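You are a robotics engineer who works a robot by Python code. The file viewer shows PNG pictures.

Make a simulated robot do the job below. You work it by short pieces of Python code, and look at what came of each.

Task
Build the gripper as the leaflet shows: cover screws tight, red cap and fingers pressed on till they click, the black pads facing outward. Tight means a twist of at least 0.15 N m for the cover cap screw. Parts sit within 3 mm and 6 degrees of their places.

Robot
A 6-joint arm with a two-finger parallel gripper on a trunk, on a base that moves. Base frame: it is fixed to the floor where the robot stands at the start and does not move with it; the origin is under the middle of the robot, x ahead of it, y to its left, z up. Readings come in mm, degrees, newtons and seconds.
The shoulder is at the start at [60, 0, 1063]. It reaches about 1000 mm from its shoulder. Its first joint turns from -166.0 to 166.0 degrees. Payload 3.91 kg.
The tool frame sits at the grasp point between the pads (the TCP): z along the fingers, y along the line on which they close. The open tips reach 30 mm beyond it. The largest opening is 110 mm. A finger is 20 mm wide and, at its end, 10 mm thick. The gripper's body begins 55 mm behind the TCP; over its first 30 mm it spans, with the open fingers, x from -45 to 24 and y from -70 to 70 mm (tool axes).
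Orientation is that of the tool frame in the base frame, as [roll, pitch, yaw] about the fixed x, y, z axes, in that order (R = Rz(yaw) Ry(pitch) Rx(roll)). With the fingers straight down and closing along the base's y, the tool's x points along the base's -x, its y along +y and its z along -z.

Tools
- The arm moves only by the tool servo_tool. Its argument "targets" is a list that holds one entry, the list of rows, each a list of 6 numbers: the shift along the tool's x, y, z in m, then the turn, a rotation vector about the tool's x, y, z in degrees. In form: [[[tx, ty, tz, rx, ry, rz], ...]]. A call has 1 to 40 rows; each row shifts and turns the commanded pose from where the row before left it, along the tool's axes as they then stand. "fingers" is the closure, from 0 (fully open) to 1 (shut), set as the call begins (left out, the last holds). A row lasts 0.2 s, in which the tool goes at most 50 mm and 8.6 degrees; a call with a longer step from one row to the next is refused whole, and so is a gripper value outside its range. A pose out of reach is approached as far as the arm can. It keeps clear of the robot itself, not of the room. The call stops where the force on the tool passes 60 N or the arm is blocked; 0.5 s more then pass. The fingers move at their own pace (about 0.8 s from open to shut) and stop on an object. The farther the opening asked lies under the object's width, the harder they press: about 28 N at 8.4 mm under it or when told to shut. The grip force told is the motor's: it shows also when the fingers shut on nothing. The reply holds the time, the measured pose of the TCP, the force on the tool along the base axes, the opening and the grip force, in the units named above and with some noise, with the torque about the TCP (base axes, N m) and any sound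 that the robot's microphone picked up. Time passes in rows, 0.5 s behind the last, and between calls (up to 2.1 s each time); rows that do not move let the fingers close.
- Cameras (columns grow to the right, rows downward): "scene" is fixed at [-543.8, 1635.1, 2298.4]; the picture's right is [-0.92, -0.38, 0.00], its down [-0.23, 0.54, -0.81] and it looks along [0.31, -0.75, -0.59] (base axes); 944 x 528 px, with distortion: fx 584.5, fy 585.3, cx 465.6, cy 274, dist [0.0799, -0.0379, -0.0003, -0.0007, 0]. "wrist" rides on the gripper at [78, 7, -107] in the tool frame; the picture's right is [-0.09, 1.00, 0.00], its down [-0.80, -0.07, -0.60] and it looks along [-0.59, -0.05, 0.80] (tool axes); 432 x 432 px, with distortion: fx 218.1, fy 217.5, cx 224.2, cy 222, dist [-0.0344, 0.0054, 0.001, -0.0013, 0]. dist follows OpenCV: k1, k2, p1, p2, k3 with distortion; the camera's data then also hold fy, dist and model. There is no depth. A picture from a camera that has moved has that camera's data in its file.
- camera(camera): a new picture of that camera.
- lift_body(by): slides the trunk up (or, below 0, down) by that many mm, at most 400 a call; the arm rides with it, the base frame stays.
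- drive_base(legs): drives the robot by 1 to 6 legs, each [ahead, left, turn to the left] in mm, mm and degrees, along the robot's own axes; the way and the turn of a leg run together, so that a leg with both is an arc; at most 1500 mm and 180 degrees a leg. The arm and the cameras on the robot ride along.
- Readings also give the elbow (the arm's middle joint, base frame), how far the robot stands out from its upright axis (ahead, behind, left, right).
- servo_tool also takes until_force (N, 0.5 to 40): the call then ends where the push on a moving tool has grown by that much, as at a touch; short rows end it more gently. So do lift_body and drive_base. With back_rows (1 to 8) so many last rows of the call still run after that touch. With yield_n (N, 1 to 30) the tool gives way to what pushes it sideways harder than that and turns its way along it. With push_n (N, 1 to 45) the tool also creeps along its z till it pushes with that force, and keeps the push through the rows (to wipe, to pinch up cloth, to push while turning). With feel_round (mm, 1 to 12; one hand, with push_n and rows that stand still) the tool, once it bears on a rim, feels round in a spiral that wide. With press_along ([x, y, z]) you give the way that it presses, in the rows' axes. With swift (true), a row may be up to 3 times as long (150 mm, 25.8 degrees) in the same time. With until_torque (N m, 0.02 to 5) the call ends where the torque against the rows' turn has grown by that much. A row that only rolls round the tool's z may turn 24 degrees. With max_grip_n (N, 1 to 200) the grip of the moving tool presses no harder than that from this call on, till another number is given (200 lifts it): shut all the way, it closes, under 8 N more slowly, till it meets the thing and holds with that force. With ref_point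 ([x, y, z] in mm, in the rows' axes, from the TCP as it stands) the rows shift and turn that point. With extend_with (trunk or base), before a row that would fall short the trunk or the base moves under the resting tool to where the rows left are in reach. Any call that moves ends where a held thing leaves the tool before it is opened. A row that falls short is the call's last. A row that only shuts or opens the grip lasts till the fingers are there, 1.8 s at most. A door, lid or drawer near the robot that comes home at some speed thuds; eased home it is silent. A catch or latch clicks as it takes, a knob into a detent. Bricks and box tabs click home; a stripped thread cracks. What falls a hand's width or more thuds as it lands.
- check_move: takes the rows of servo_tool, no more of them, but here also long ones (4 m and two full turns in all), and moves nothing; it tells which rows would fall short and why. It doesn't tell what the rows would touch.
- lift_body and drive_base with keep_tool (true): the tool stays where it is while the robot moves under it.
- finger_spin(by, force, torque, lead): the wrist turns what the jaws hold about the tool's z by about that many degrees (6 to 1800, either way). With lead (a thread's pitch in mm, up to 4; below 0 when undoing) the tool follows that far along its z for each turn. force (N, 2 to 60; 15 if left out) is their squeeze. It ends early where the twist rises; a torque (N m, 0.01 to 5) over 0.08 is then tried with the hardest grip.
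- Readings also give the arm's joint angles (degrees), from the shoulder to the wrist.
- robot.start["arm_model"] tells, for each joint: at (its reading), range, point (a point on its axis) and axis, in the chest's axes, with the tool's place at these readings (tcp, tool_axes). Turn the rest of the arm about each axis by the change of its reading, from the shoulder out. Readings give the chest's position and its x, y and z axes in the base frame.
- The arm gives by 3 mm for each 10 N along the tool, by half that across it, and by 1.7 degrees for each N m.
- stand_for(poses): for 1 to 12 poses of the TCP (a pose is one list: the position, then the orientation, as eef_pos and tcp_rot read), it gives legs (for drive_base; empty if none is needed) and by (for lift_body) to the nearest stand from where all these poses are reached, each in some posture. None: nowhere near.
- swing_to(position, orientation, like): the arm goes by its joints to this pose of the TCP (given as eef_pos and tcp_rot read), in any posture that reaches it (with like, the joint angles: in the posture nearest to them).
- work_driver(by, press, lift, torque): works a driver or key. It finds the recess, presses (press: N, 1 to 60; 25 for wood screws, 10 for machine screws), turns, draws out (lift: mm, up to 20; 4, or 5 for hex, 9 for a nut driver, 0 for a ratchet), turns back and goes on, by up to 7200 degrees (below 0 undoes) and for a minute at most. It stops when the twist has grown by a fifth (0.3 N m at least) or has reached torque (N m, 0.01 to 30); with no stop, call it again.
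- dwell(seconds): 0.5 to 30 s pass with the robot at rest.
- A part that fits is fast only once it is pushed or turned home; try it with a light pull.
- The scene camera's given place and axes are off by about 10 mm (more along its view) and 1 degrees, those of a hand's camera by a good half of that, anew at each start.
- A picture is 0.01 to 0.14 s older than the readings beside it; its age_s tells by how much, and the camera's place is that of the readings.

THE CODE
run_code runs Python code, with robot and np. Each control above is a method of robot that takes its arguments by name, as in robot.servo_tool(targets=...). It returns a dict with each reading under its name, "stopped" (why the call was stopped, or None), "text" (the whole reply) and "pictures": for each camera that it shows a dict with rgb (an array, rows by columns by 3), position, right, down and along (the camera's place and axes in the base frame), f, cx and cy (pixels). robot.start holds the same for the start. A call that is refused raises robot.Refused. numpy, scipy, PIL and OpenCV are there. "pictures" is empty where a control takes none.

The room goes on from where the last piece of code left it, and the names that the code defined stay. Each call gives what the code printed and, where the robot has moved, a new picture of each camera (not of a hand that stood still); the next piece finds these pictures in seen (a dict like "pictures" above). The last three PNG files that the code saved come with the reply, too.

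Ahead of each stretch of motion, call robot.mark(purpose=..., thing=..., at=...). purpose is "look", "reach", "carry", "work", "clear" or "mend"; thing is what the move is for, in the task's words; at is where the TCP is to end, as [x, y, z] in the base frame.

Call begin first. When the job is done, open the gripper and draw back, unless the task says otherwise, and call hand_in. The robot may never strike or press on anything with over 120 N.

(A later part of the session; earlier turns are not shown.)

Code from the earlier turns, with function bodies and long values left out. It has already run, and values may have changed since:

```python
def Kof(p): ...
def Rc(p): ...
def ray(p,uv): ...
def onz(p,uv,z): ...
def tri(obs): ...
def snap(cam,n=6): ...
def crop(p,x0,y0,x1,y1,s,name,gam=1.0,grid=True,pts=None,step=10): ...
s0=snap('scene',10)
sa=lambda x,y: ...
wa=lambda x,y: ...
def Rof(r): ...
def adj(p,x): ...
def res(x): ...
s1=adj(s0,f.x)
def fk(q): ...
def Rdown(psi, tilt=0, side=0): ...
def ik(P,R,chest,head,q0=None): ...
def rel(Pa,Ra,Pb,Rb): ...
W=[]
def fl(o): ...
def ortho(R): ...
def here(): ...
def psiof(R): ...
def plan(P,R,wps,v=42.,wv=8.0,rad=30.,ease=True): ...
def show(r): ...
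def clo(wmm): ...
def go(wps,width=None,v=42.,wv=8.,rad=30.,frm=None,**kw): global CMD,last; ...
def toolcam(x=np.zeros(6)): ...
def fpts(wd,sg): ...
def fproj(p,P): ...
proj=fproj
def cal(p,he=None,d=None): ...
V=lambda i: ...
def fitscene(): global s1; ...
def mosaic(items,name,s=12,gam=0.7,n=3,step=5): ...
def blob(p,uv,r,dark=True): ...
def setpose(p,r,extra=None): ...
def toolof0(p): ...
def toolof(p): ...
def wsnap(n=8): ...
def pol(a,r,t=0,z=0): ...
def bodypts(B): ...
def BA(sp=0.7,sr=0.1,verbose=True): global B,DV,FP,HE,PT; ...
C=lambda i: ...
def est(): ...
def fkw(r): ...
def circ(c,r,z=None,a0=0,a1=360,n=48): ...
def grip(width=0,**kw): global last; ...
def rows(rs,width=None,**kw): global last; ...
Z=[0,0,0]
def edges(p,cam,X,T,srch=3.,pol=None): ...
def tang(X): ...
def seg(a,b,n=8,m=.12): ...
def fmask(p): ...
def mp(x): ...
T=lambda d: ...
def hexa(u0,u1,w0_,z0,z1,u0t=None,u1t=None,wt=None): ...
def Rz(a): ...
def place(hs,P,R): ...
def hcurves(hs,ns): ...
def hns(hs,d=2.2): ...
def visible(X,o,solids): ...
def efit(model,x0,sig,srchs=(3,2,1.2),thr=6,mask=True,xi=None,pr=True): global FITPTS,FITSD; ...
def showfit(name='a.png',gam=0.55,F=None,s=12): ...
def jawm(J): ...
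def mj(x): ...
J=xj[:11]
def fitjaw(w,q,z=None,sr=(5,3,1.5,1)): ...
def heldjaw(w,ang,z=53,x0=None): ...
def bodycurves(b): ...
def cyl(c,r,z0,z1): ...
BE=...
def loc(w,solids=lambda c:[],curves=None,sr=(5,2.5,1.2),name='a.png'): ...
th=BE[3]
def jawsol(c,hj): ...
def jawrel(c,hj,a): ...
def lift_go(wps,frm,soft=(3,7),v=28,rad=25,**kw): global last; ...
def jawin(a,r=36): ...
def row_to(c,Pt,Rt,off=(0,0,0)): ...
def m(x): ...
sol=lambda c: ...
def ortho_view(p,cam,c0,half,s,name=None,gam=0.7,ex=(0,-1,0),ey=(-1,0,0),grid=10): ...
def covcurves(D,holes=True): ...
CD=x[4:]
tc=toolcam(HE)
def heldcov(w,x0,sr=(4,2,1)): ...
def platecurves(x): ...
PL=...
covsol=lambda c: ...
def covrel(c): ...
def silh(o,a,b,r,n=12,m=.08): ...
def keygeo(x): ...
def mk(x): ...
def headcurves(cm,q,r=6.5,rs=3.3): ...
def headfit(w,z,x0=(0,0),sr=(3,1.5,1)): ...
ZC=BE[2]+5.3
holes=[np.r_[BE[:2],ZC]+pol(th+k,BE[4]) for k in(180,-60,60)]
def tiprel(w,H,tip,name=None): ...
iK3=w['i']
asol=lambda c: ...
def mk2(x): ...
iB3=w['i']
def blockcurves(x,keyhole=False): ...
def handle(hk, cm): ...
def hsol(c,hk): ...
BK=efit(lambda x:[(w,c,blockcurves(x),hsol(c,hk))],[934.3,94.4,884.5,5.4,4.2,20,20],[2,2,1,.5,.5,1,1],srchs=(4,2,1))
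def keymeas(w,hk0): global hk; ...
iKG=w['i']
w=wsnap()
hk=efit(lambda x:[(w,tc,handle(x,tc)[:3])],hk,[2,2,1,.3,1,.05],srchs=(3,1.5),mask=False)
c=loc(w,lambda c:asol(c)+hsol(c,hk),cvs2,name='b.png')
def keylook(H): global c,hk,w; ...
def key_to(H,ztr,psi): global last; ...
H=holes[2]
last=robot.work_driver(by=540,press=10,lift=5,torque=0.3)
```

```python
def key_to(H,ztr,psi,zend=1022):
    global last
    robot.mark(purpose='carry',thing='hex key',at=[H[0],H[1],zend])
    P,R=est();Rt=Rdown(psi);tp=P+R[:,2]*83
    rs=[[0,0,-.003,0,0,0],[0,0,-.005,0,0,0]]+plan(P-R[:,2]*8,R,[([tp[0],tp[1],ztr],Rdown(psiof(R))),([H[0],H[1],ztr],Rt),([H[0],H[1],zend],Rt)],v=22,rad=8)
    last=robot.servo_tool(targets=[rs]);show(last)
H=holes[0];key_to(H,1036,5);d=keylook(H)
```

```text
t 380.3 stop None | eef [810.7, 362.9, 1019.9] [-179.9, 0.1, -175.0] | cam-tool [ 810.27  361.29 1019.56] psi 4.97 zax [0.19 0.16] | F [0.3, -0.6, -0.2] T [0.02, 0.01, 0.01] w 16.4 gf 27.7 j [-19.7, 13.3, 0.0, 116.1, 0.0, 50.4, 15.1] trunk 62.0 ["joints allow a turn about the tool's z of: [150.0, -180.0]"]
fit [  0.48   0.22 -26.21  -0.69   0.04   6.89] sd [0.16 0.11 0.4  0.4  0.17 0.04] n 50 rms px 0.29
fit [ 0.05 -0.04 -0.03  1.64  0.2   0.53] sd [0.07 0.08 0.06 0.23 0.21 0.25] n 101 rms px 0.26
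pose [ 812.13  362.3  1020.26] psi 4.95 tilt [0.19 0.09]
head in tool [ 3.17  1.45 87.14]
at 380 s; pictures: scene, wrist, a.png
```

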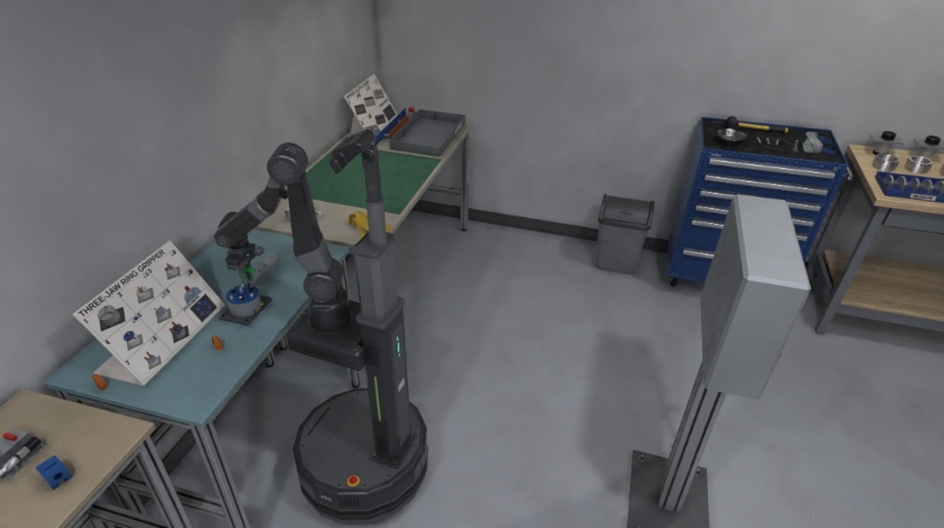

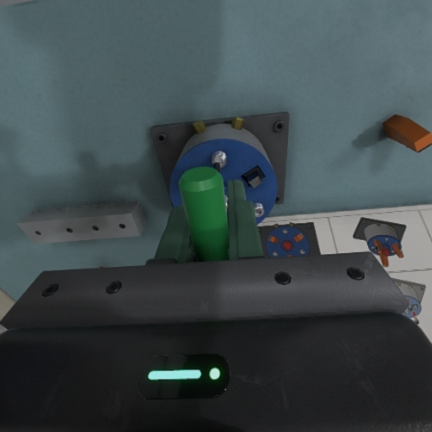

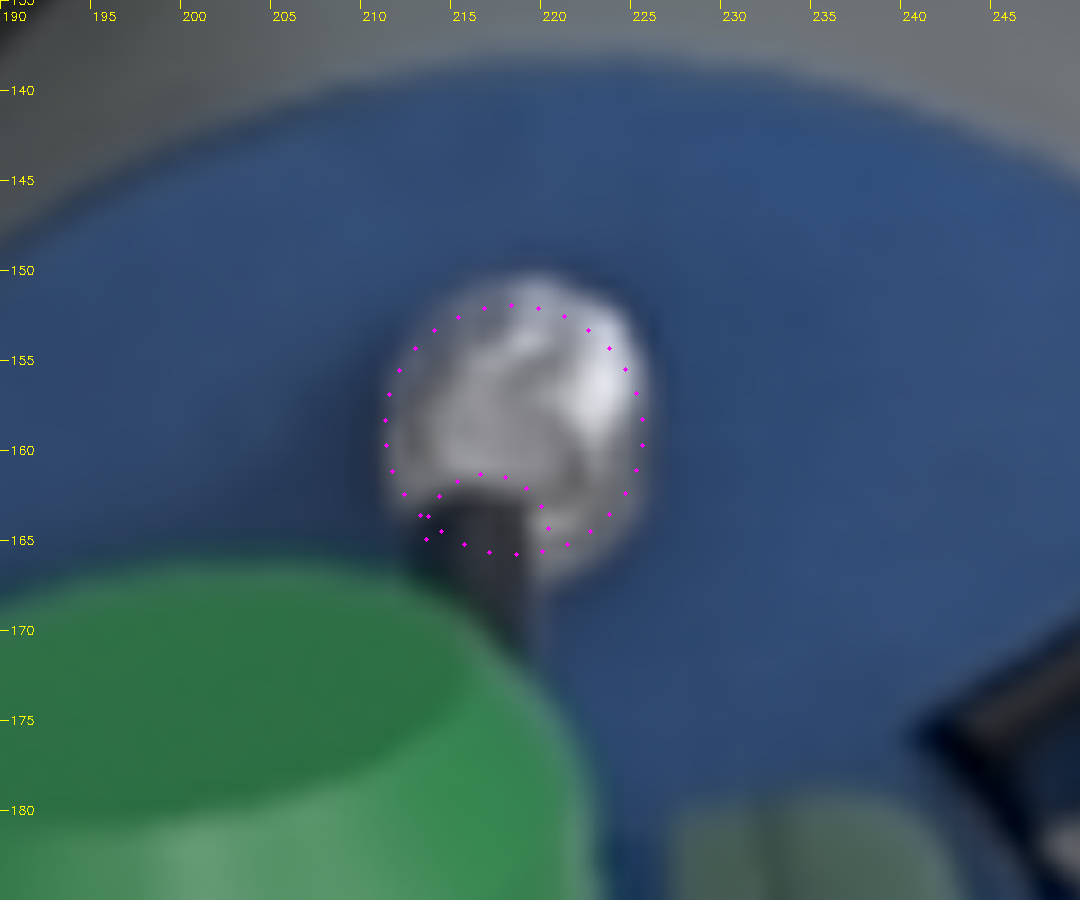

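```python
rows([[2.4,2.0,-0.8]])
d=keylook(H)
if np.hypot(d[0]-0.0,d[1]+.9)<1.8:
    robot.mark(purpose='work',thing='cover screw',at=[H[0],H[1],1013])
    last=robot.work_driver(by=540,press=10,lift=5,torque=0.3);show(last)
    d=keylook(H)
```

```text
t 380.7 stop None | eef [808.8, 365.5, 1021.3] [-179.9, 0.0, -175.0] | cam-tool [ 808.4   364.14 1021.01] psi 5.14 zax [0.15 0.12] | F [0.5, -0.1, -1.0] T [0.03, -0.01, 0.0] w 16.4 gf 28.2 j [-20.3, 13.1, 0.0, 116.3, 0.0, 50.5, 15.8] trunk 62.0 ["joints allow a turn about the tool's z of: [150.0, -180.0]"]
fit [  0.42   0.26 -26.08  -0.67  -0.06   6.89] sd [0.16 0.1  0.4  0.4  0.17 0.05] n 51 rms px 0.31
fit [ 0.04 -0.03  0.02  1.59  0.15 -0.47] sd [0.07 0.08 0.06 0.23 0.21 0.26] n 101 rms px 0.28
pose [ 810.18  364.97 1020.68] psi 5.09 tilt [0.11 0.05]
head in tool [ 1.34 -1.34 87.56]
t 405.9 stop the twist has grown | eef [807.7, 364.2, 1012.9] [-179.9, -0.4, -141.7] | cam-tool [ 809.11  364.42 1012.5 ] psi 38.30 zax [-0.34 -0.28] | F [-0.4, -0.6, 0.8] T [0.0, 0.03, 0.02] w 16.4 gf 28.1 j [-20.4, 14.3, 0.0, 116.7, -0.3, 49.3, -17.3] trunk 62.0 ['turned: 5.0', 'stopped: the twist has grown']
fit [  0.54   0.32 -26.37  -0.87  -0.32   6.89] sd [0.16 0.12 0.42 0.46 0.22 0.05] n 45 rms px 0.32
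fit [-0.04 -0.02 -0.03  2.07  0.59 -1.1 ] sd [0.07 0.08 0.06 0.23 0.19 0.28] n 96 rms px 0.31
pose [ 810.48  364.9  1011.6 ] psi 38.27 tilt [-0.28 -0.34]
head in tool [ 1.26 -0.06 78.49]
at 406 s; pictures: scene, wrist, a.png
```

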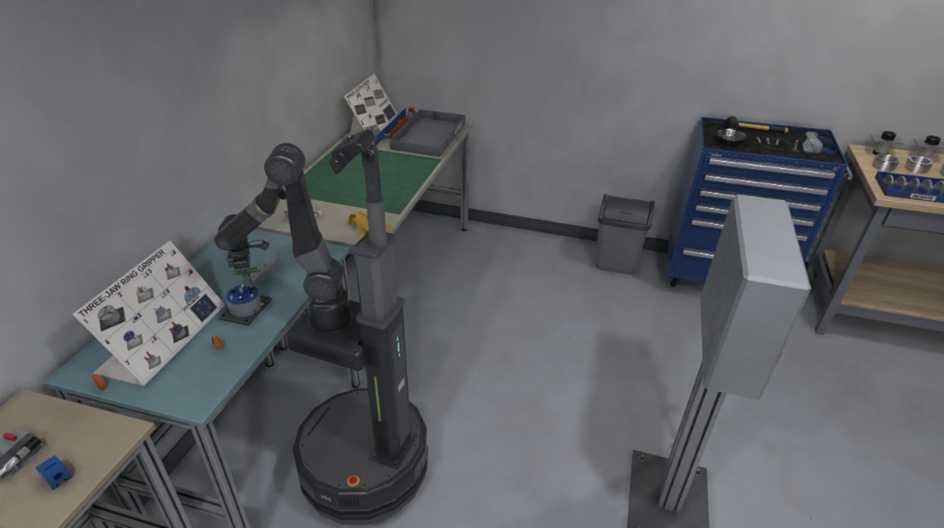

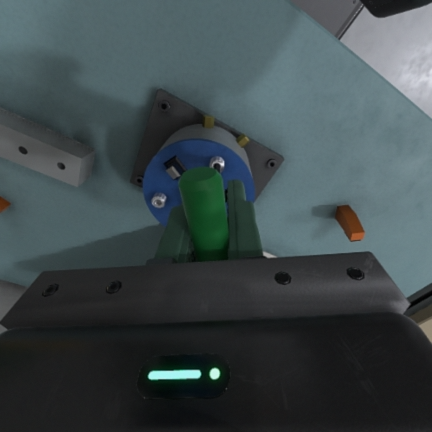

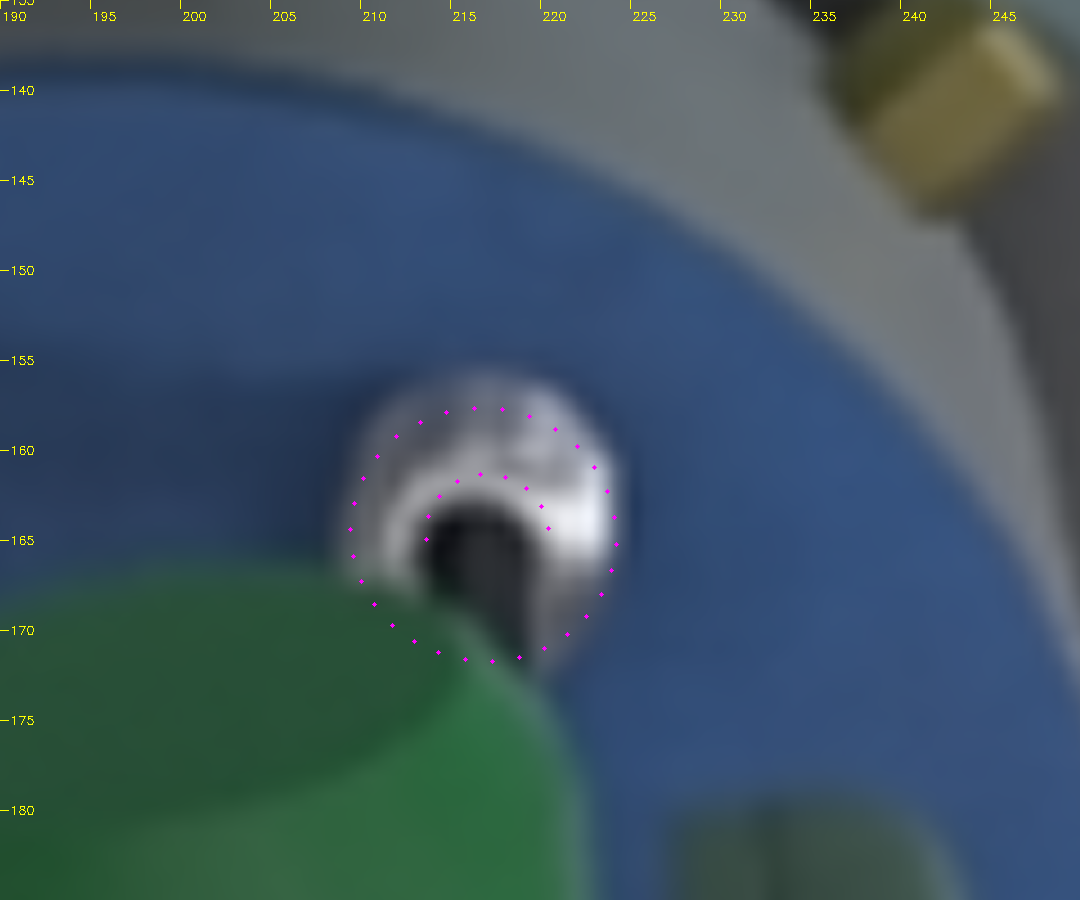

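```python
robot.mark(purpose='carry',thing='hex key',at=[BK[0],BK[1],937])
P,R=est();Rt=Rdown(5.35);tp=P+R[:,2]*83
rs=[[0,0,-.003,0,0,0],[0,0,-.005,0,0,0]]+plan(P-R[:,2]*8,R,[([tp[0],tp[1],1038],Rdown(psiof(R))),([BK[0],BK[1]+.5,1025],Rt),([BK[0],BK[1]+.5,975],Rt)],v=30,rad=15)
last=robot.servo_tool(targets=[rs]);show(last)
def holelook():
    global w,c,hk
    w=wsnap();c=loc(w,lambda c:hsol(c,hk),blockcurves(BK),name='b.png');d=c['R'].T@(BK[:3]-c['P']);print('hole in tool',d)
    crop(w,195,145,240,180,24,'a.png',0.8,pts=np.vstack([proj(tc,circ(ktip,3.2,None,-90,90,9)),proj(c,circ(BK,3.8,n=20))]),step=5);return d
ktip=np.array([-0.3,-0.8,82.5]);d=holelook()
```

```text
t 410.2 stop None | eef [935.1, 93.5, 976.5] [179.9, -0.3, -174.9] | cam-tool [935.21  91.97 976.11] psi 5.15 zax [-0.21  0.08] | F [0.2, -0.1, -0.1] T [-0.02, 0.02, -0.01] w 16.4 gf 27.7 j [20.7, 37.0, 0.0, 89.6, 0.0, 53.6, -25.3] trunk 62.0 ["joints allow a turn about the tool's z of: [190.0, -140.0]"]
fit [ 0.01 -0.01 -0.03 -0.08  0.43  0.67] sd [0.07 0.08 0.05 0.16 0.16 0.25] n 127 rms px 0.13
pose [935.07  93.16 976.97] psi 5.09 tilt [-0.25  0.08]
hole in tool [-0.11  0.35 92.36]
at 410 s; pictures: scene, wrist, b.png, a.png
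```

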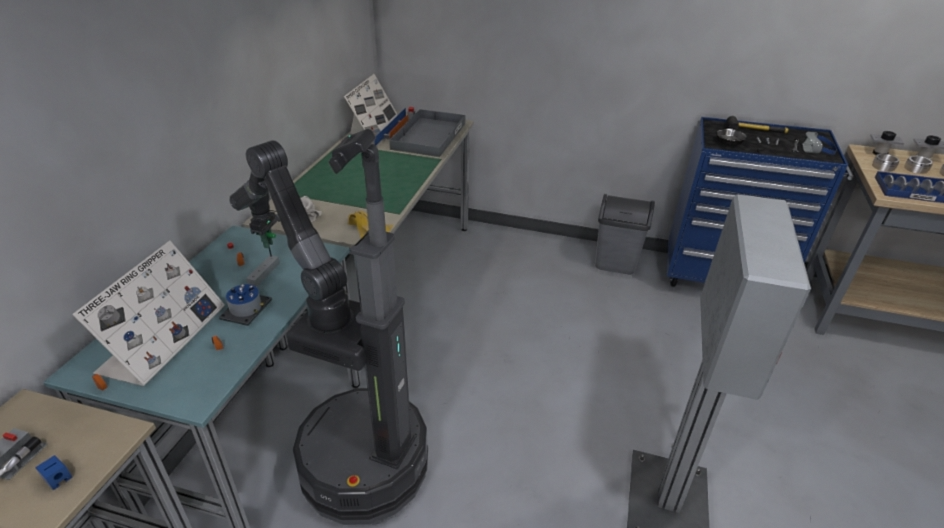

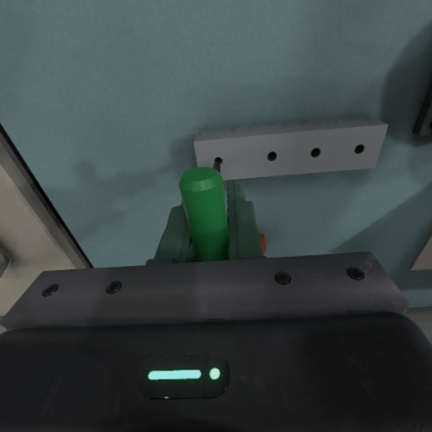

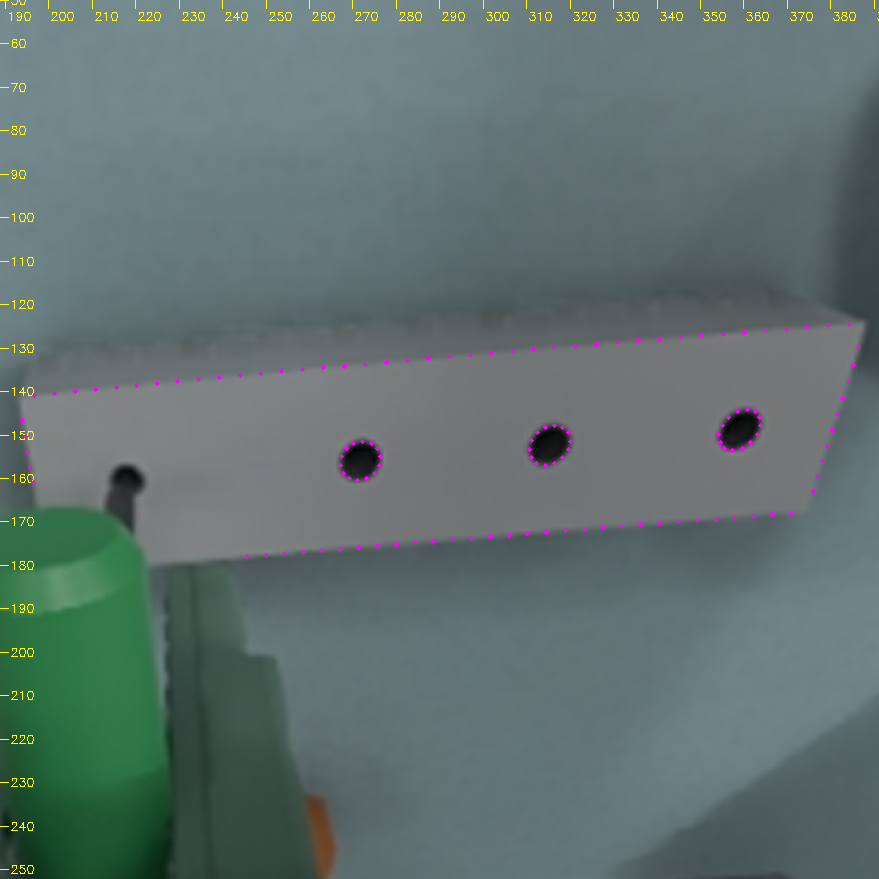

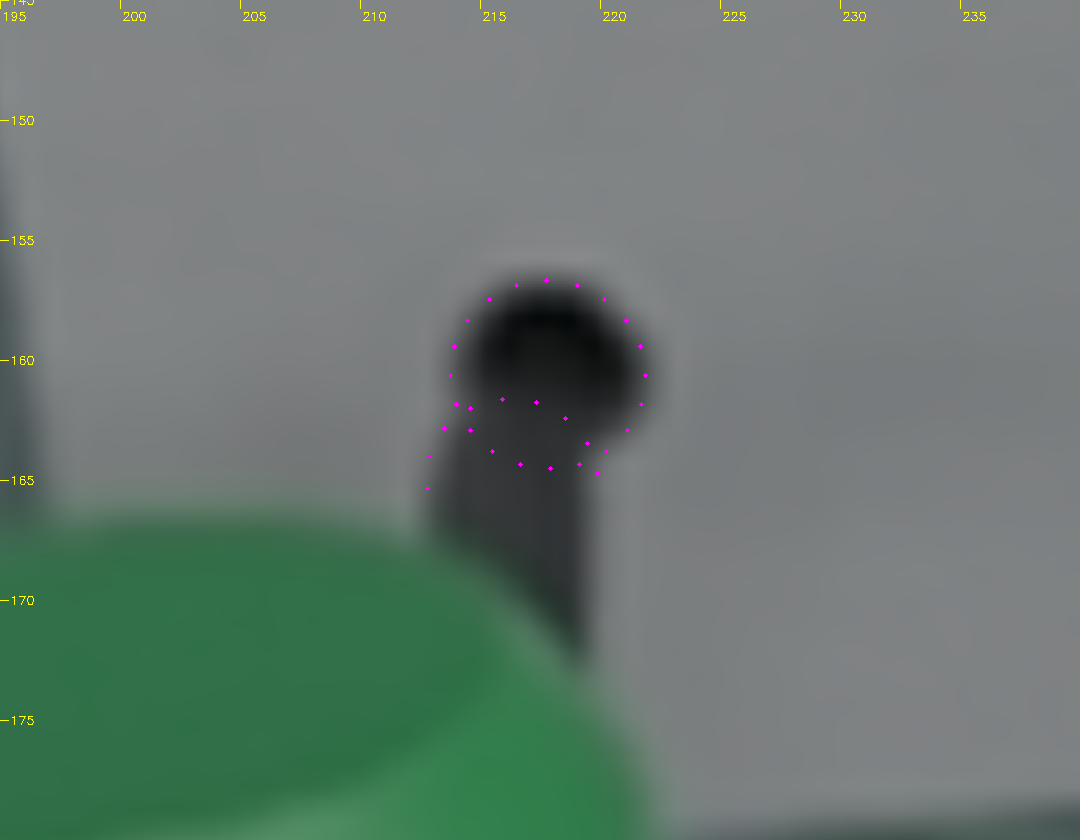

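```python
e=d-ktip
rows([[e[0],e[1]*.9,4],[0,0,e[2]-5.5]])
d=holelook();e=d-ktip;print(e)
rows([[e[0]*.7,e[1]*.7,0.7],[0,0,1.2],[0,0,1.5],[0,0,2]]+[[0,0,4.5]]*5+[[0,0,1.5]]*5,until_force=5)
d=holelook()
```

```text
t 411.1 stop None | eef [933.9, 94.0, 965.6] [179.9, -0.3, -174.9] | cam-tool [935.39  94.05 966.29] psi 5.19 zax [-0.23  0.19] | F [-0.4, 0.2, -0.7] T [0.0, 0.0, 0.02] w 16.4 gf 28.2 j [20.5, 37.9, 0.0, 90.1, 0.0, 52.2, -25.2] trunk 62.0 ["joints allow a turn about the tool's z of: [190.0, -140.0]"]
fit [ 0.02 -0.   -0.04  0.42  0.23  1.15] sd [0.07 0.08 0.05 0.15 0.15 0.25] n 126 rms px 0.12
pose [935.07  94.25 967.09] psi 5.11 tilt [-0.26  0.16]
hole in tool [ 0.02 -0.82 82.49]
[ 0.32 -0.02 -0.01]
t 414.1 stop stopped in row 13: the force on the tool changed by as much as was asked; the commanded pose now lies on the row's line, as far along as the tool got | eef [934.5, 93.0, 936.3] [179.9, -0.3, -174.9] | cam-tool [935.39  93.3  935.72] psi 5.17 zax [-0.28  0.24] | F [0.2, -0.7, -0.6] T [0.0, -0.06, 0.01] w 16.4 gf 27.7 j [20.7, 40.8, 0.0, 91.1, 0.1, 48.2, -25.4] trunk 62.0 ["joints allow a turn about the tool's z of: [190.0, -140.0]", "stopped in row 13: the force on the tool changed by as much as was asked; the commanded pose now lies on the row's line, as far along as the tool got"]
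fit [ 0.02 -0.01 -0.04 -0.32  0.11  1.99] sd [0.07 0.08 0.05 0.13 0.13 0.26] n 121 rms px 0.12
pose [934.63  93.26 938.  ] psi 5.09 tilt [-0.28  0.18]
hole in tool [-0.39  0.2  53.39]
at 414 s; pictures: scene, wrist, b.png, a.png
```

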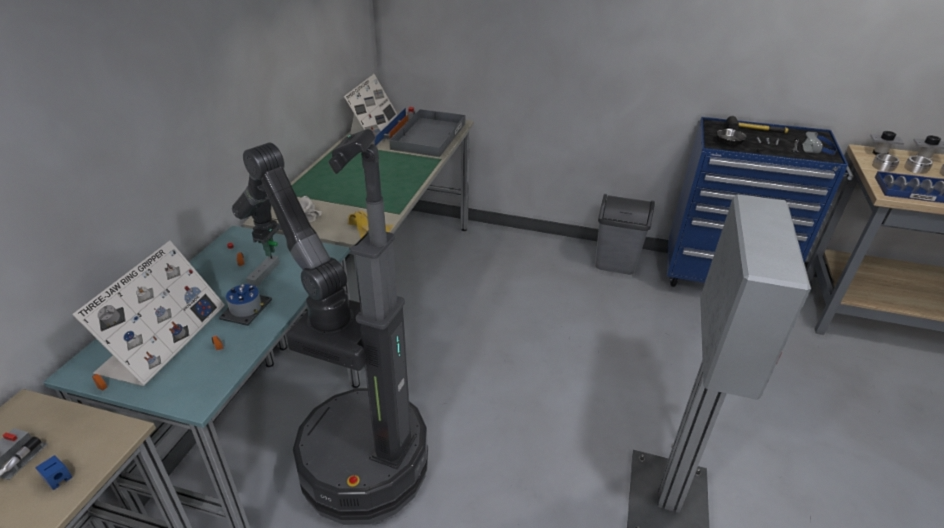

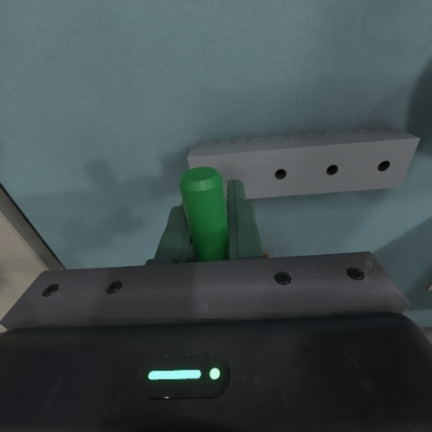

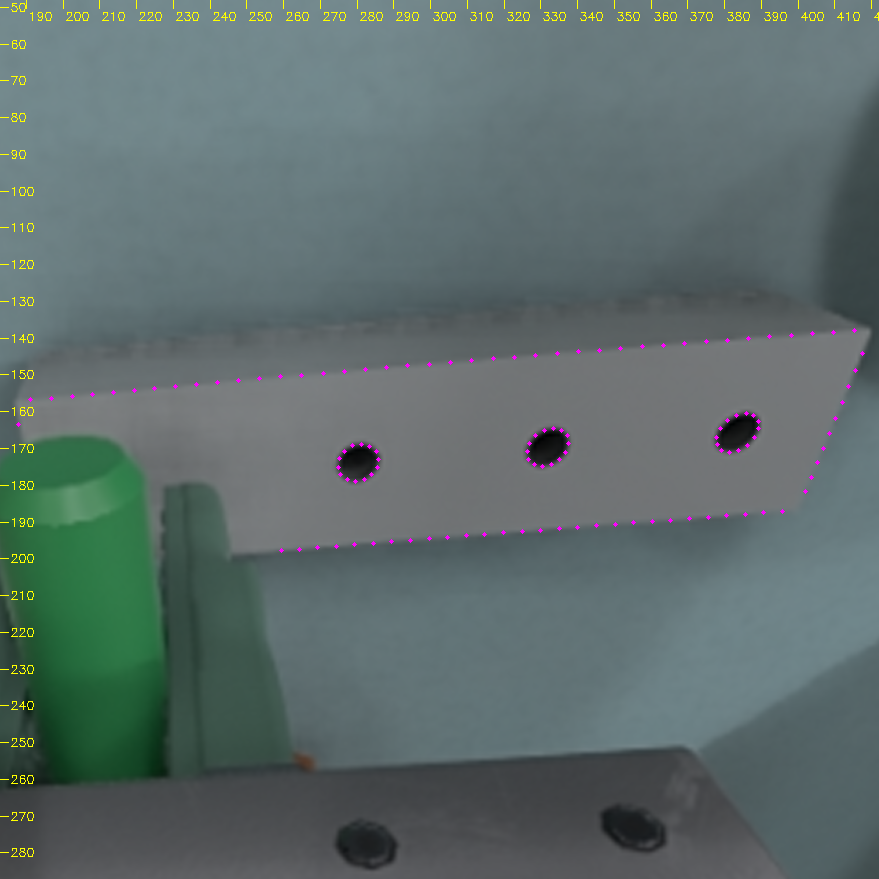

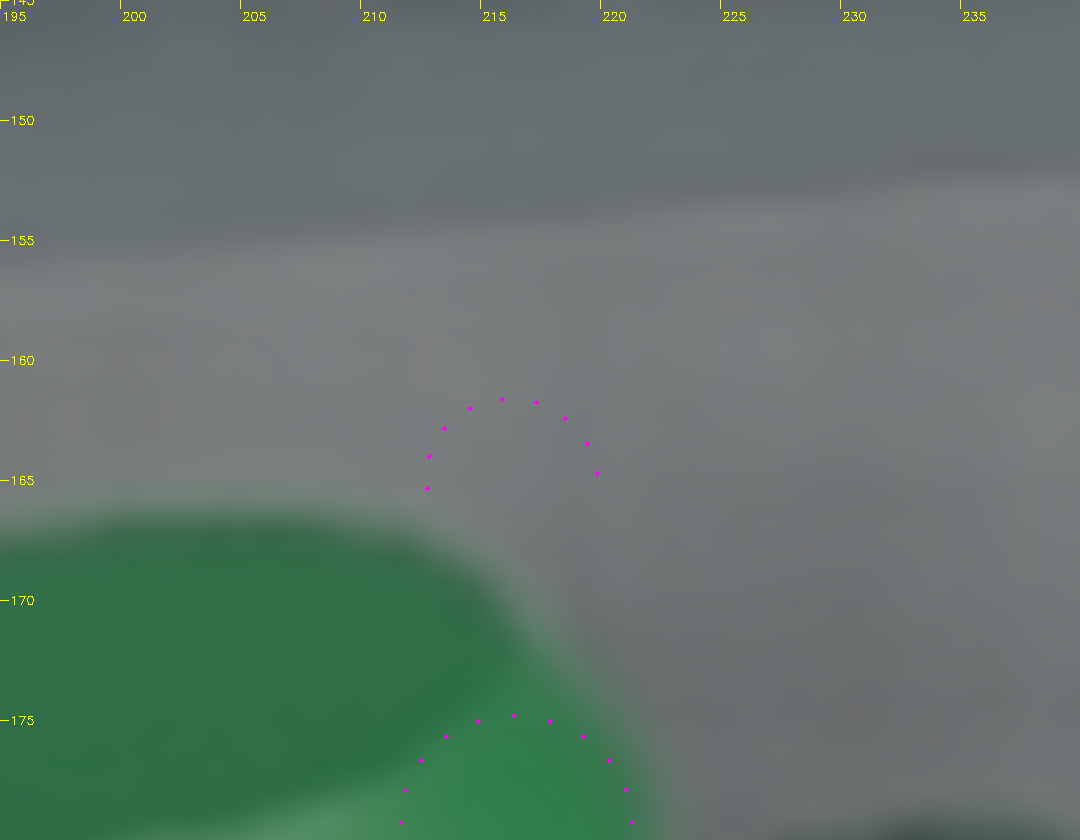

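```python
mosaic([(W[6],116,244,15,None),(W[3],108,260,15,None),(s0,230,245,8,None)],'a.png')
mosaic([(W[4],112,202,32,None),(W[6],136,181,25,None),(W[iK3],35,180,32,None),(W[12],278,93,38,None),(W[iB3],371,222,30,None),(W[iKG+3],392,54,36,None)],'b.png')
print(tri([(C(6),(116.5,244)),(s1,(230,245.2))]),onz(C(6),(116.5,244),858))
```

```text
(array([1168.94,   67.95,  868.28]), [2.14, 2.14]) [1176.16   58.91  858.  ]
at 414 s; pictures: a.png, b.png
```

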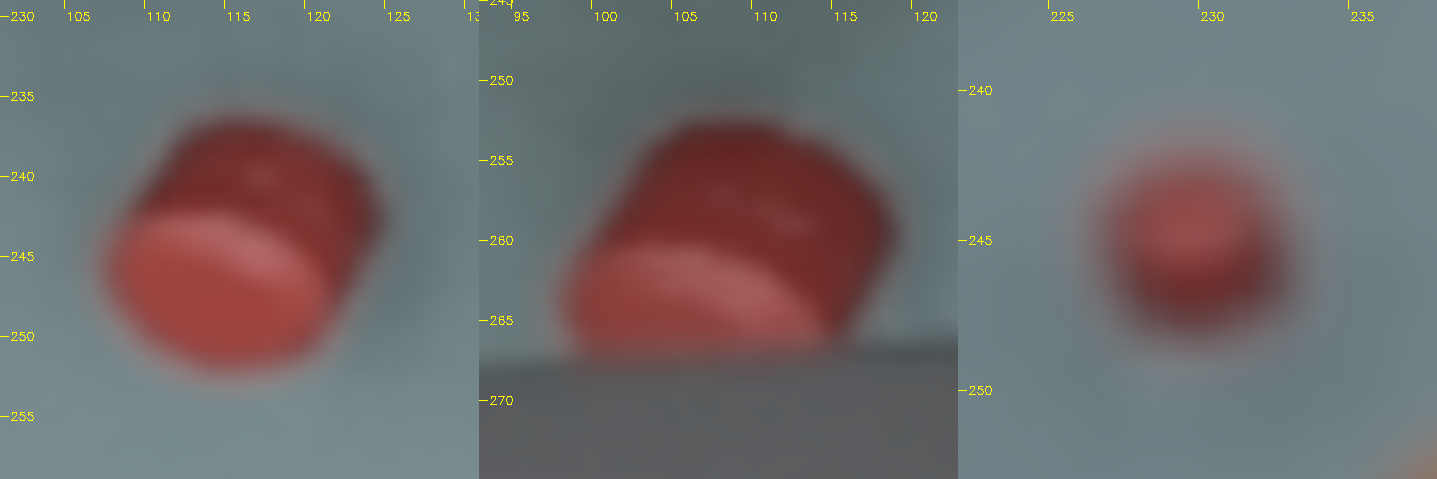

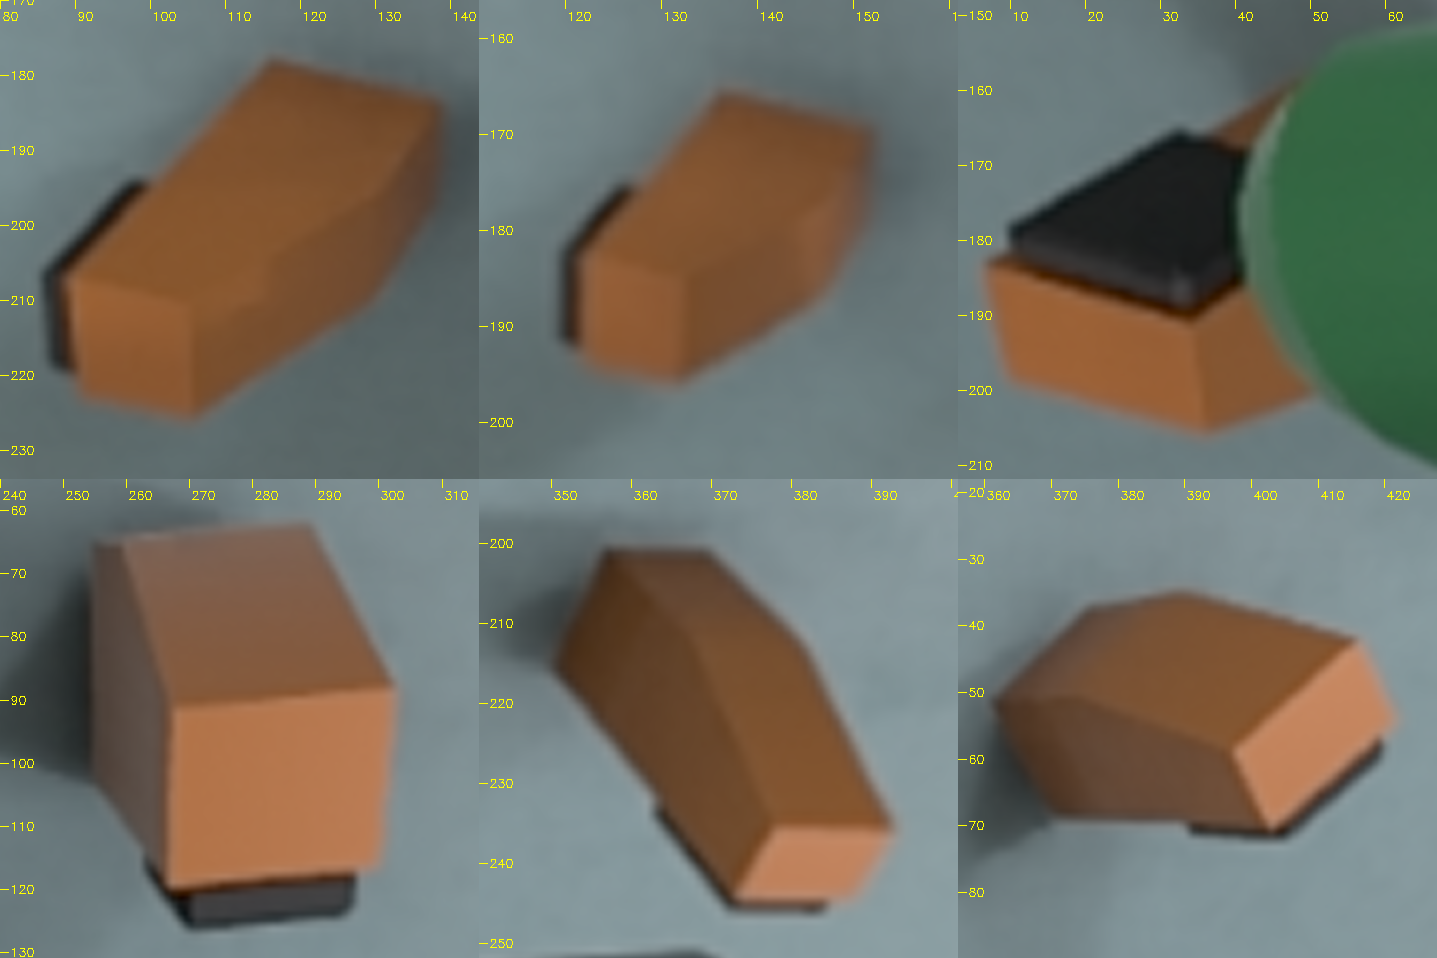

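```python
cp=onz(C(6),(117.8,240.8),851);print(cp,[onz(C(6),(114.5,247.7),z) for z in(865,870)],onz(C(3),(110.5,257.5),851))
P,R=est()
robot.mark(purpose='clear',thing='hex key',at=[P[0]+60,P[1]+5,1000])
grip(40)
robot.mark(purpose='reach',thing='red cap',at=[cp[0],cp[1],885])
Rt=Rdown(0)
go([(P+pol(5.35,65,0,62),Rdown(5.35)),([cp[0],cp[1],975],Rt),([cp[0],cp[1],912],Rt)],frm=est(),v=35,rad=15)
w=wsnap();c=cal(w)
crop(w,180,150,250,215,14,'a.png',0.8,pts=proj(c,np.vstack([circ(cp,11,851),circ(cp,11,869)])),step=5)
```

```text
[1175.08   58.85  851.  ] [array([1178.09,   57.45,  865.  ]), array([1173.6 ,   61.33,  870.  ])] [1175.06   57.47  851.  ]
t 414.8 stop None | eef [932.5, 94.5, 937.3] [179.8, -0.3, -174.9] | cam-tool [934.7   94.4  938.36] psi 5.15 zax [-0.33  0.3 ] | F [0.0, 0.0, 0.2] T [0.0, 0.01, 0.03] w 39.7 gf 0.0 j [20.7, 40.7, 0.0, 91.4, 0.1, 48.2, -25.5] trunk 62.0 ['mean force: [0.7, 0.23, -0.64]', "joints allow a turn about the tool's z of: [190.0, -140.0]"]
t 417.6 stop None | eef [1174.8, 58.1, 910.7] [179.9, 0.3, -179.9] | cam-tool [1174.49   57.49  910.67] psi 0.19 zax [0.36 0.17] | F [0.0, -0.1, -0.2] T [0.0, -0.02, 0.0] w 39.7 gf 0.0 j [16.7, 67.9, 0.0, 38.9, 0.1, 72.8, -16.4] trunk 62.0 ["joints allow a turn about the tool's z of: [180.0, -150.0]"]
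at 418 s; pictures: scene, wrist, a.png
```

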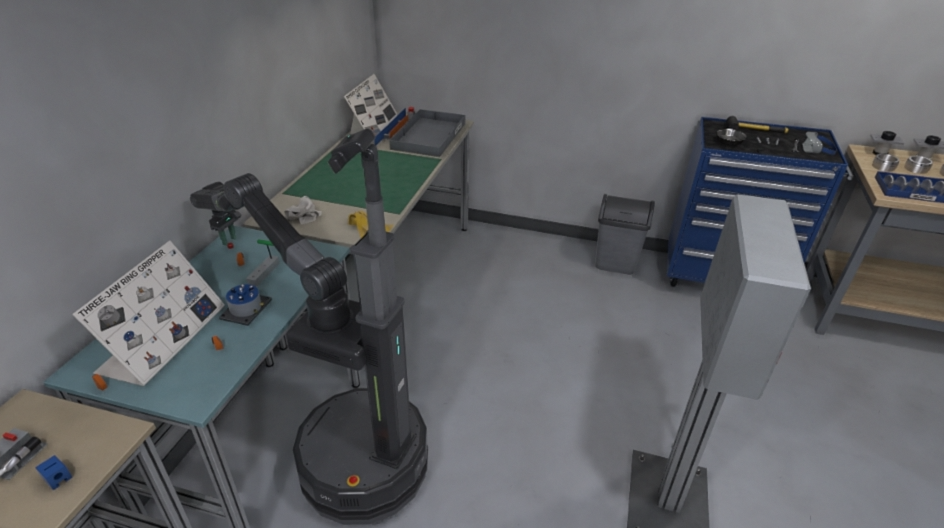

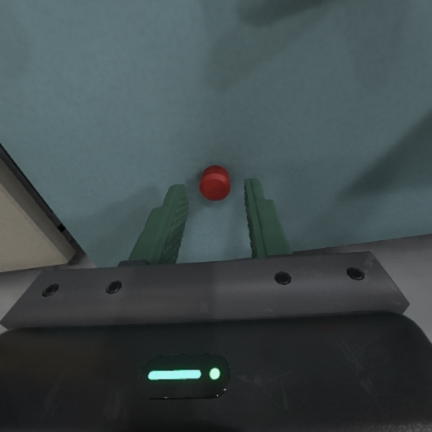

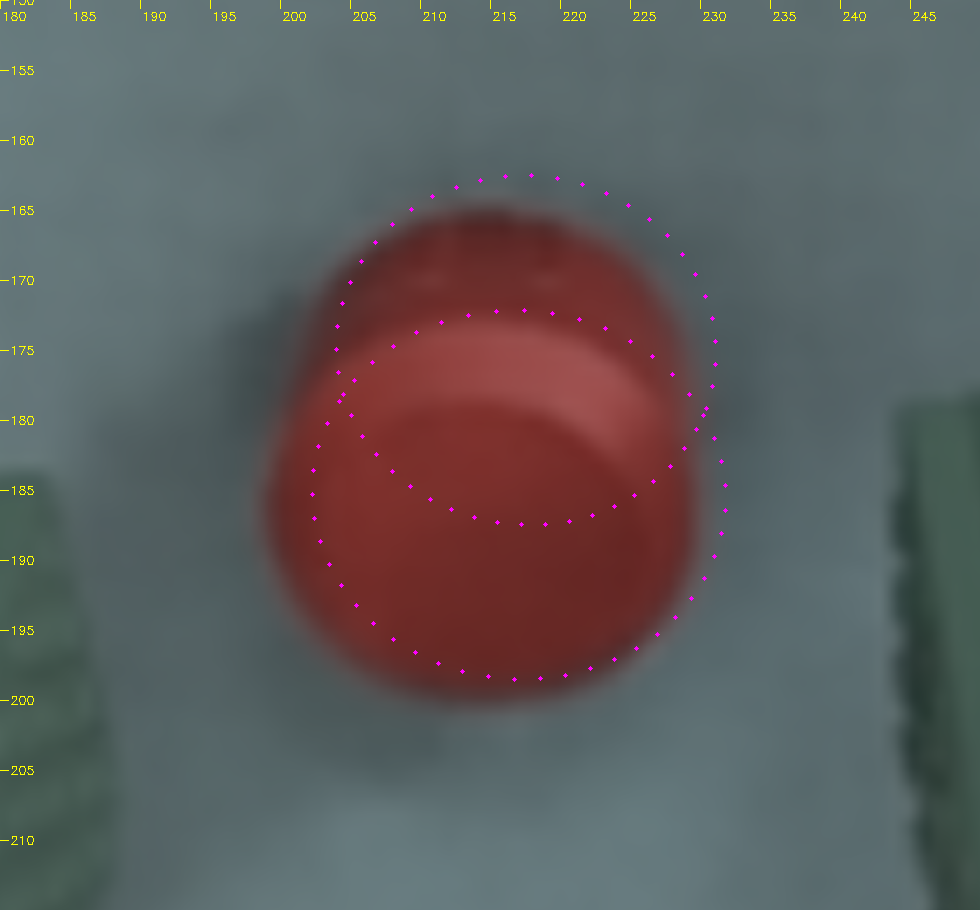

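```python
def capc(q,D,full=True):
    r,h1,h2,r2=D
    cs=[circ(q,r,q[2],-65,65,18),circ(q,r,q[2]-h1,-90,90,22),circ(q,r2,q[2]-h2,n=24)]
    return cs
zt=c['P'][2]-851.
x=efit(lambda x:[(w,tc,capc([x[0],x[1],zt],x[2:]))],[-2.3,-1.3,11.7,14.5,18,9],[2,2,1,2,2,1],srchs=(2.5,1.5,1));showfit(s=20,gam=.8)
CPD=x[2:];q=c['P']+c['R']@[x[0],x[1],zt];print(q)
go([([q[0],q[1],895],Rt),([q[0],q[1],883.7],Rt)],frm=(c['P'],c['R']),v=12,width=35)
w=wsnap();c=cal(w)
hcap=efit(lambda x:[(w,tc,capc(x,CPD))],[0,0,c['P'][2]-851],[2,2,.8],srchs=(4,2,1));showfit('b.png',s=20,gam=.8)
```

```text
fit [-2.72 -1.4  11.75 14.87 19.48  9.32] sd [0.21 0.08 0.14 0.33 0.43 0.1 ] n 56 rms px 0.18
[1177.71   56.54  851.01]
t 418.7 stop None | eef [1178.5, 56.6, 886.0] [179.9, 0.2, -179.9] | cam-tool [1178.33   56.29  885.08] psi 0.17 zax [0.22 0.19] | F [0.7, 0.4, -0.4] T [0.03, 0.0, 0.02] w 34.7 gf 0.1 j [16.8, 70.4, 0.0, 38.2, 0.1, 71.2, -16.5] trunk 62.0 ["joints allow a turn about the tool's z of: [180.0, -150.0]"]
fit [ 0.02 -0.16 34.5 ] sd [0.27 0.09 0.53] n 58 rms px 0.24
at 419 s; pictures: scene, wrist, a.png, b.png
```

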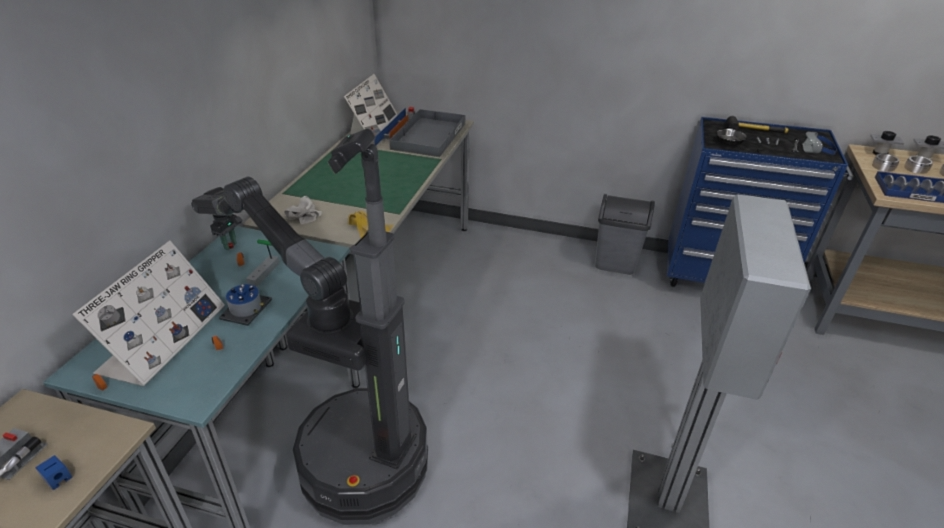

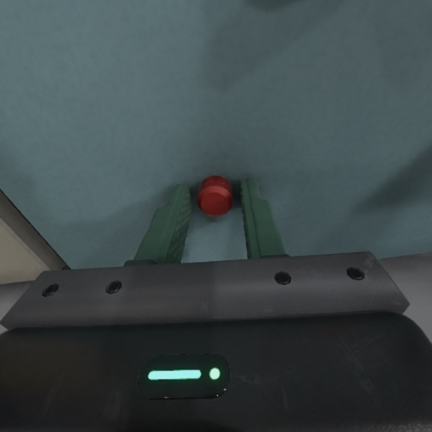

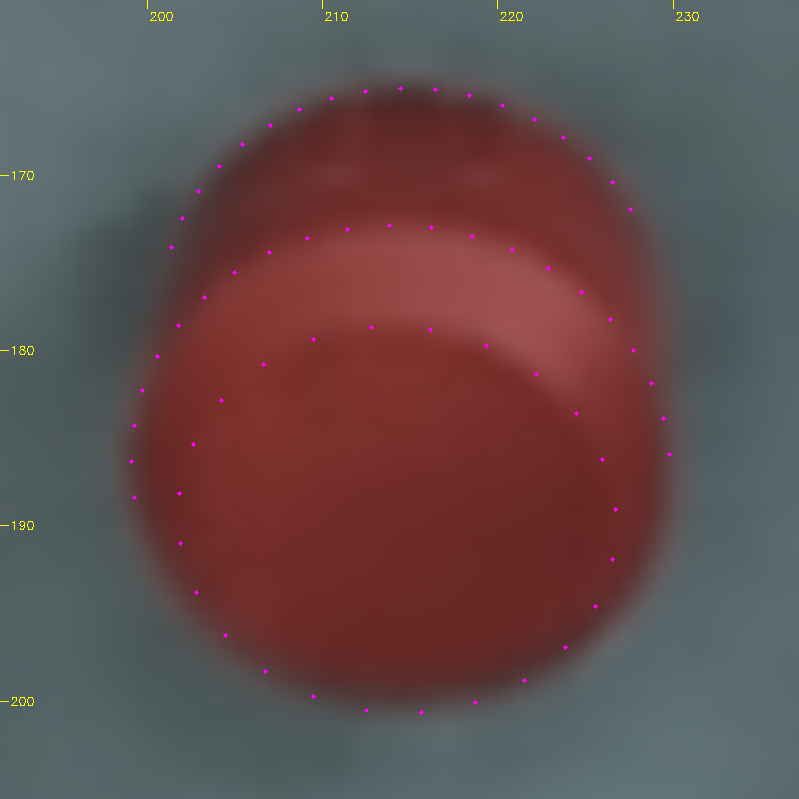

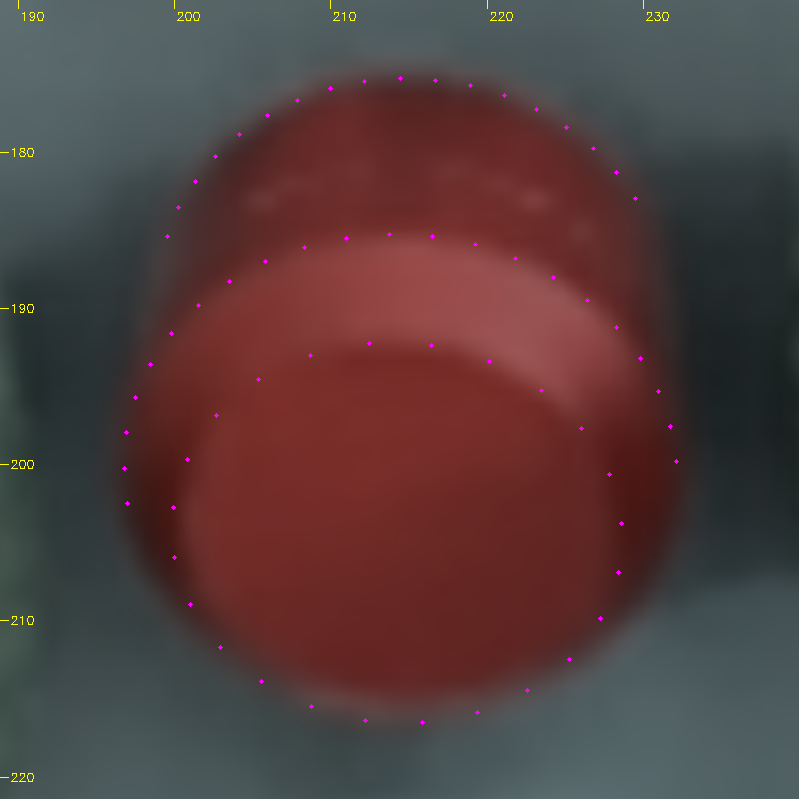

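```python
rows([[0,0,1.3],Z,Z,Z],width=0)
robot.mark(purpose='carry',thing='red cap',at=[BE[0],BE[1],985])
P,R=est();Rt=Rdown(th)
lift_go([([P[0]-25,P[1]+25,985],Rdown(0)),([BE[0],BE[1],1012],Rt),([BE[0],BE[1],993],Rt)],(P,R),v=32,rad=20)
w=wsnap();hcap=efit(lambda x:[(w,tc,capc(x,CPD))],[0,0,33.2],[2,2,.8],srchs=(3,2,1),mask=True)
def covc2(cx):
    o=np.r_[cx[:2],ZC];cs=[]
    for k in range(3):
        a=cx[2]+120*k;r0,r1,hw=CD[1:4];cs+=[seg(o+pol(a,r0,hw),o+pol(a,r1,hw),6),seg(o+pol(a,r0,-hw),o+pol(a,r1,-hw),6),seg(o+pol(a,r1,hw),o+pol(a,r1,-hw),5,.2),seg(o+pol(a,r0,hw),o+pol(a,r0,-hw),5,.2)]
    return cs
def rimc(cx,cm):
    a=np.radians(np.arange(0,360,6));n=np.c_[np.cos(a),np.sin(a)];X=np.array(cx[:2])+55.82*n
    front=((cm['position'][:2]-X)*n).sum(1)>0
    return [np.c_[X,np.where(front,BE[2],ZC)]]
def pegs(x): return [place(jawm(J)[2:],np.r_[BE[:2],x[9]]+pol(th+120*k,x[3*k],x[3*k+1]),Rz(th+120*k+x[3*k+2])) for k in range(3)]
ii=[iB3-1,iB3,iKG+1,iKG+2,iKG+3,iKG+4]
base=[cyl(BE,55,859,BE[2]-.3),cyl(BE,15.5,ZC,937.5)]+[cyl(h,7,ZC,934) for h in holes]
c0s={i:cal(W[i]) for i in ii};PN=[[0]*4+[0]*4+[5]*4,[0]*4+[4,3,4,3]+[0]*4]
def mall(x):
    o=[];pg=pegs(x[3:13]);pc=sum([hcurves(p_,PN) for p_ in pg],[])
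    for n,i in enumerate(ii):
        cm=cal(W[i],None,x[17+6*n:23+6*n])
        cs=platecurves(PL)+covc2(x[:3])+rimc(x[:3],c0s[i])+pc+[circ(x[13:16],x[16],n=16)]+silh(cm['position'],[x[13],x[14],939],[x[13],x[14],949.5],6,5)
        o.append((W[i],cm,cs,base+sum(pg,[])+[cyl(x[13:15],5.5,930,949)]+(hsol(cm,hk) if i>iKG else [])))
    return o
XA=efit(mall,np.r_[BE[:2],th,36,0,0,36.7,0,0,36.7,0,0,904.3,BE[:2],952,4.7,np.zeros(36)],[1,1,1]+[1.5,.5,1]*3+[.5,1,1,1,.5]+[.08,.08,.08,1.2,1.2,1.2]*6,srchs=(2,1.2,1),xi=np.r_[BE[:2],th,36,0,0,36.7,0,0,36.7,0,0,904.3,BE[:2],952,4.7,np.concatenate([DV[i] for i in ii])],pr=False)
print('cover',XA[:3]-np.r_[BE[:2],th],'pegs',XA[3:13],'rod',XA[13:17]-np.r_[BE[:2],0,0],FITSD[:17]);showfit(gam=.8)
```

```text
t 419.6 stop None | eef [1179.6, 56.7, 884.3] [-179.6, 0.0, -180.0] | cam-tool [1179.18   57.54  883.02] psi 0.15 zax [-0.07 -0.2 ] | F [0.8, 0.2, -1.0] T [-0.01, -0.03, 0.01] w 22.9 gf 27.9 j [16.5, 70.6, 0.0, 38.1, -0.4, 71.2, -16.1] trunk 62.0 ['mean force: [-0.11, 0.02, -0.36]', "joints allow a turn about the tool's z of: [180.0, -150.0]"]
t 424.7 stop None | eef [848.1, 369.0, 993.4] [179.8, 0.0, -175.1] | cam-tool [850.3  367.87 992.52] psi 5.13 zax [-0.06  0.25] | F [-0.6, 0.5, -0.9] T [-0.02, -0.02, 0.01] w 22.9 gf 27.6 j [-18.5, 21.1, 0.0, 112.1, 0.2, 46.7, 13.8] trunk 62.0 ["joints allow a turn about the tool's z of: [150.0, -180.0]"]
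fit [ 0.35 -0.16 33.6 ] sd [0.29 0.11 0.57] n 44 rms px 0.22
cover [-0.2  -0.15 -0.14] pegs [ 35.86  -0.33   0.3   36.61  -0.43  -0.01  37.07  -0.26  -0.66 904.91] rod [ -0.05  -0.1  952.19   4.83] [0.05 0.05 0.05 0.15 0.09 0.63 0.07 0.08 0.52 0.07 0.09 0.54 0.19 0.1  0.08 0.23 0.04]
at 425 s; pictures: scene, wrist, a.png
```

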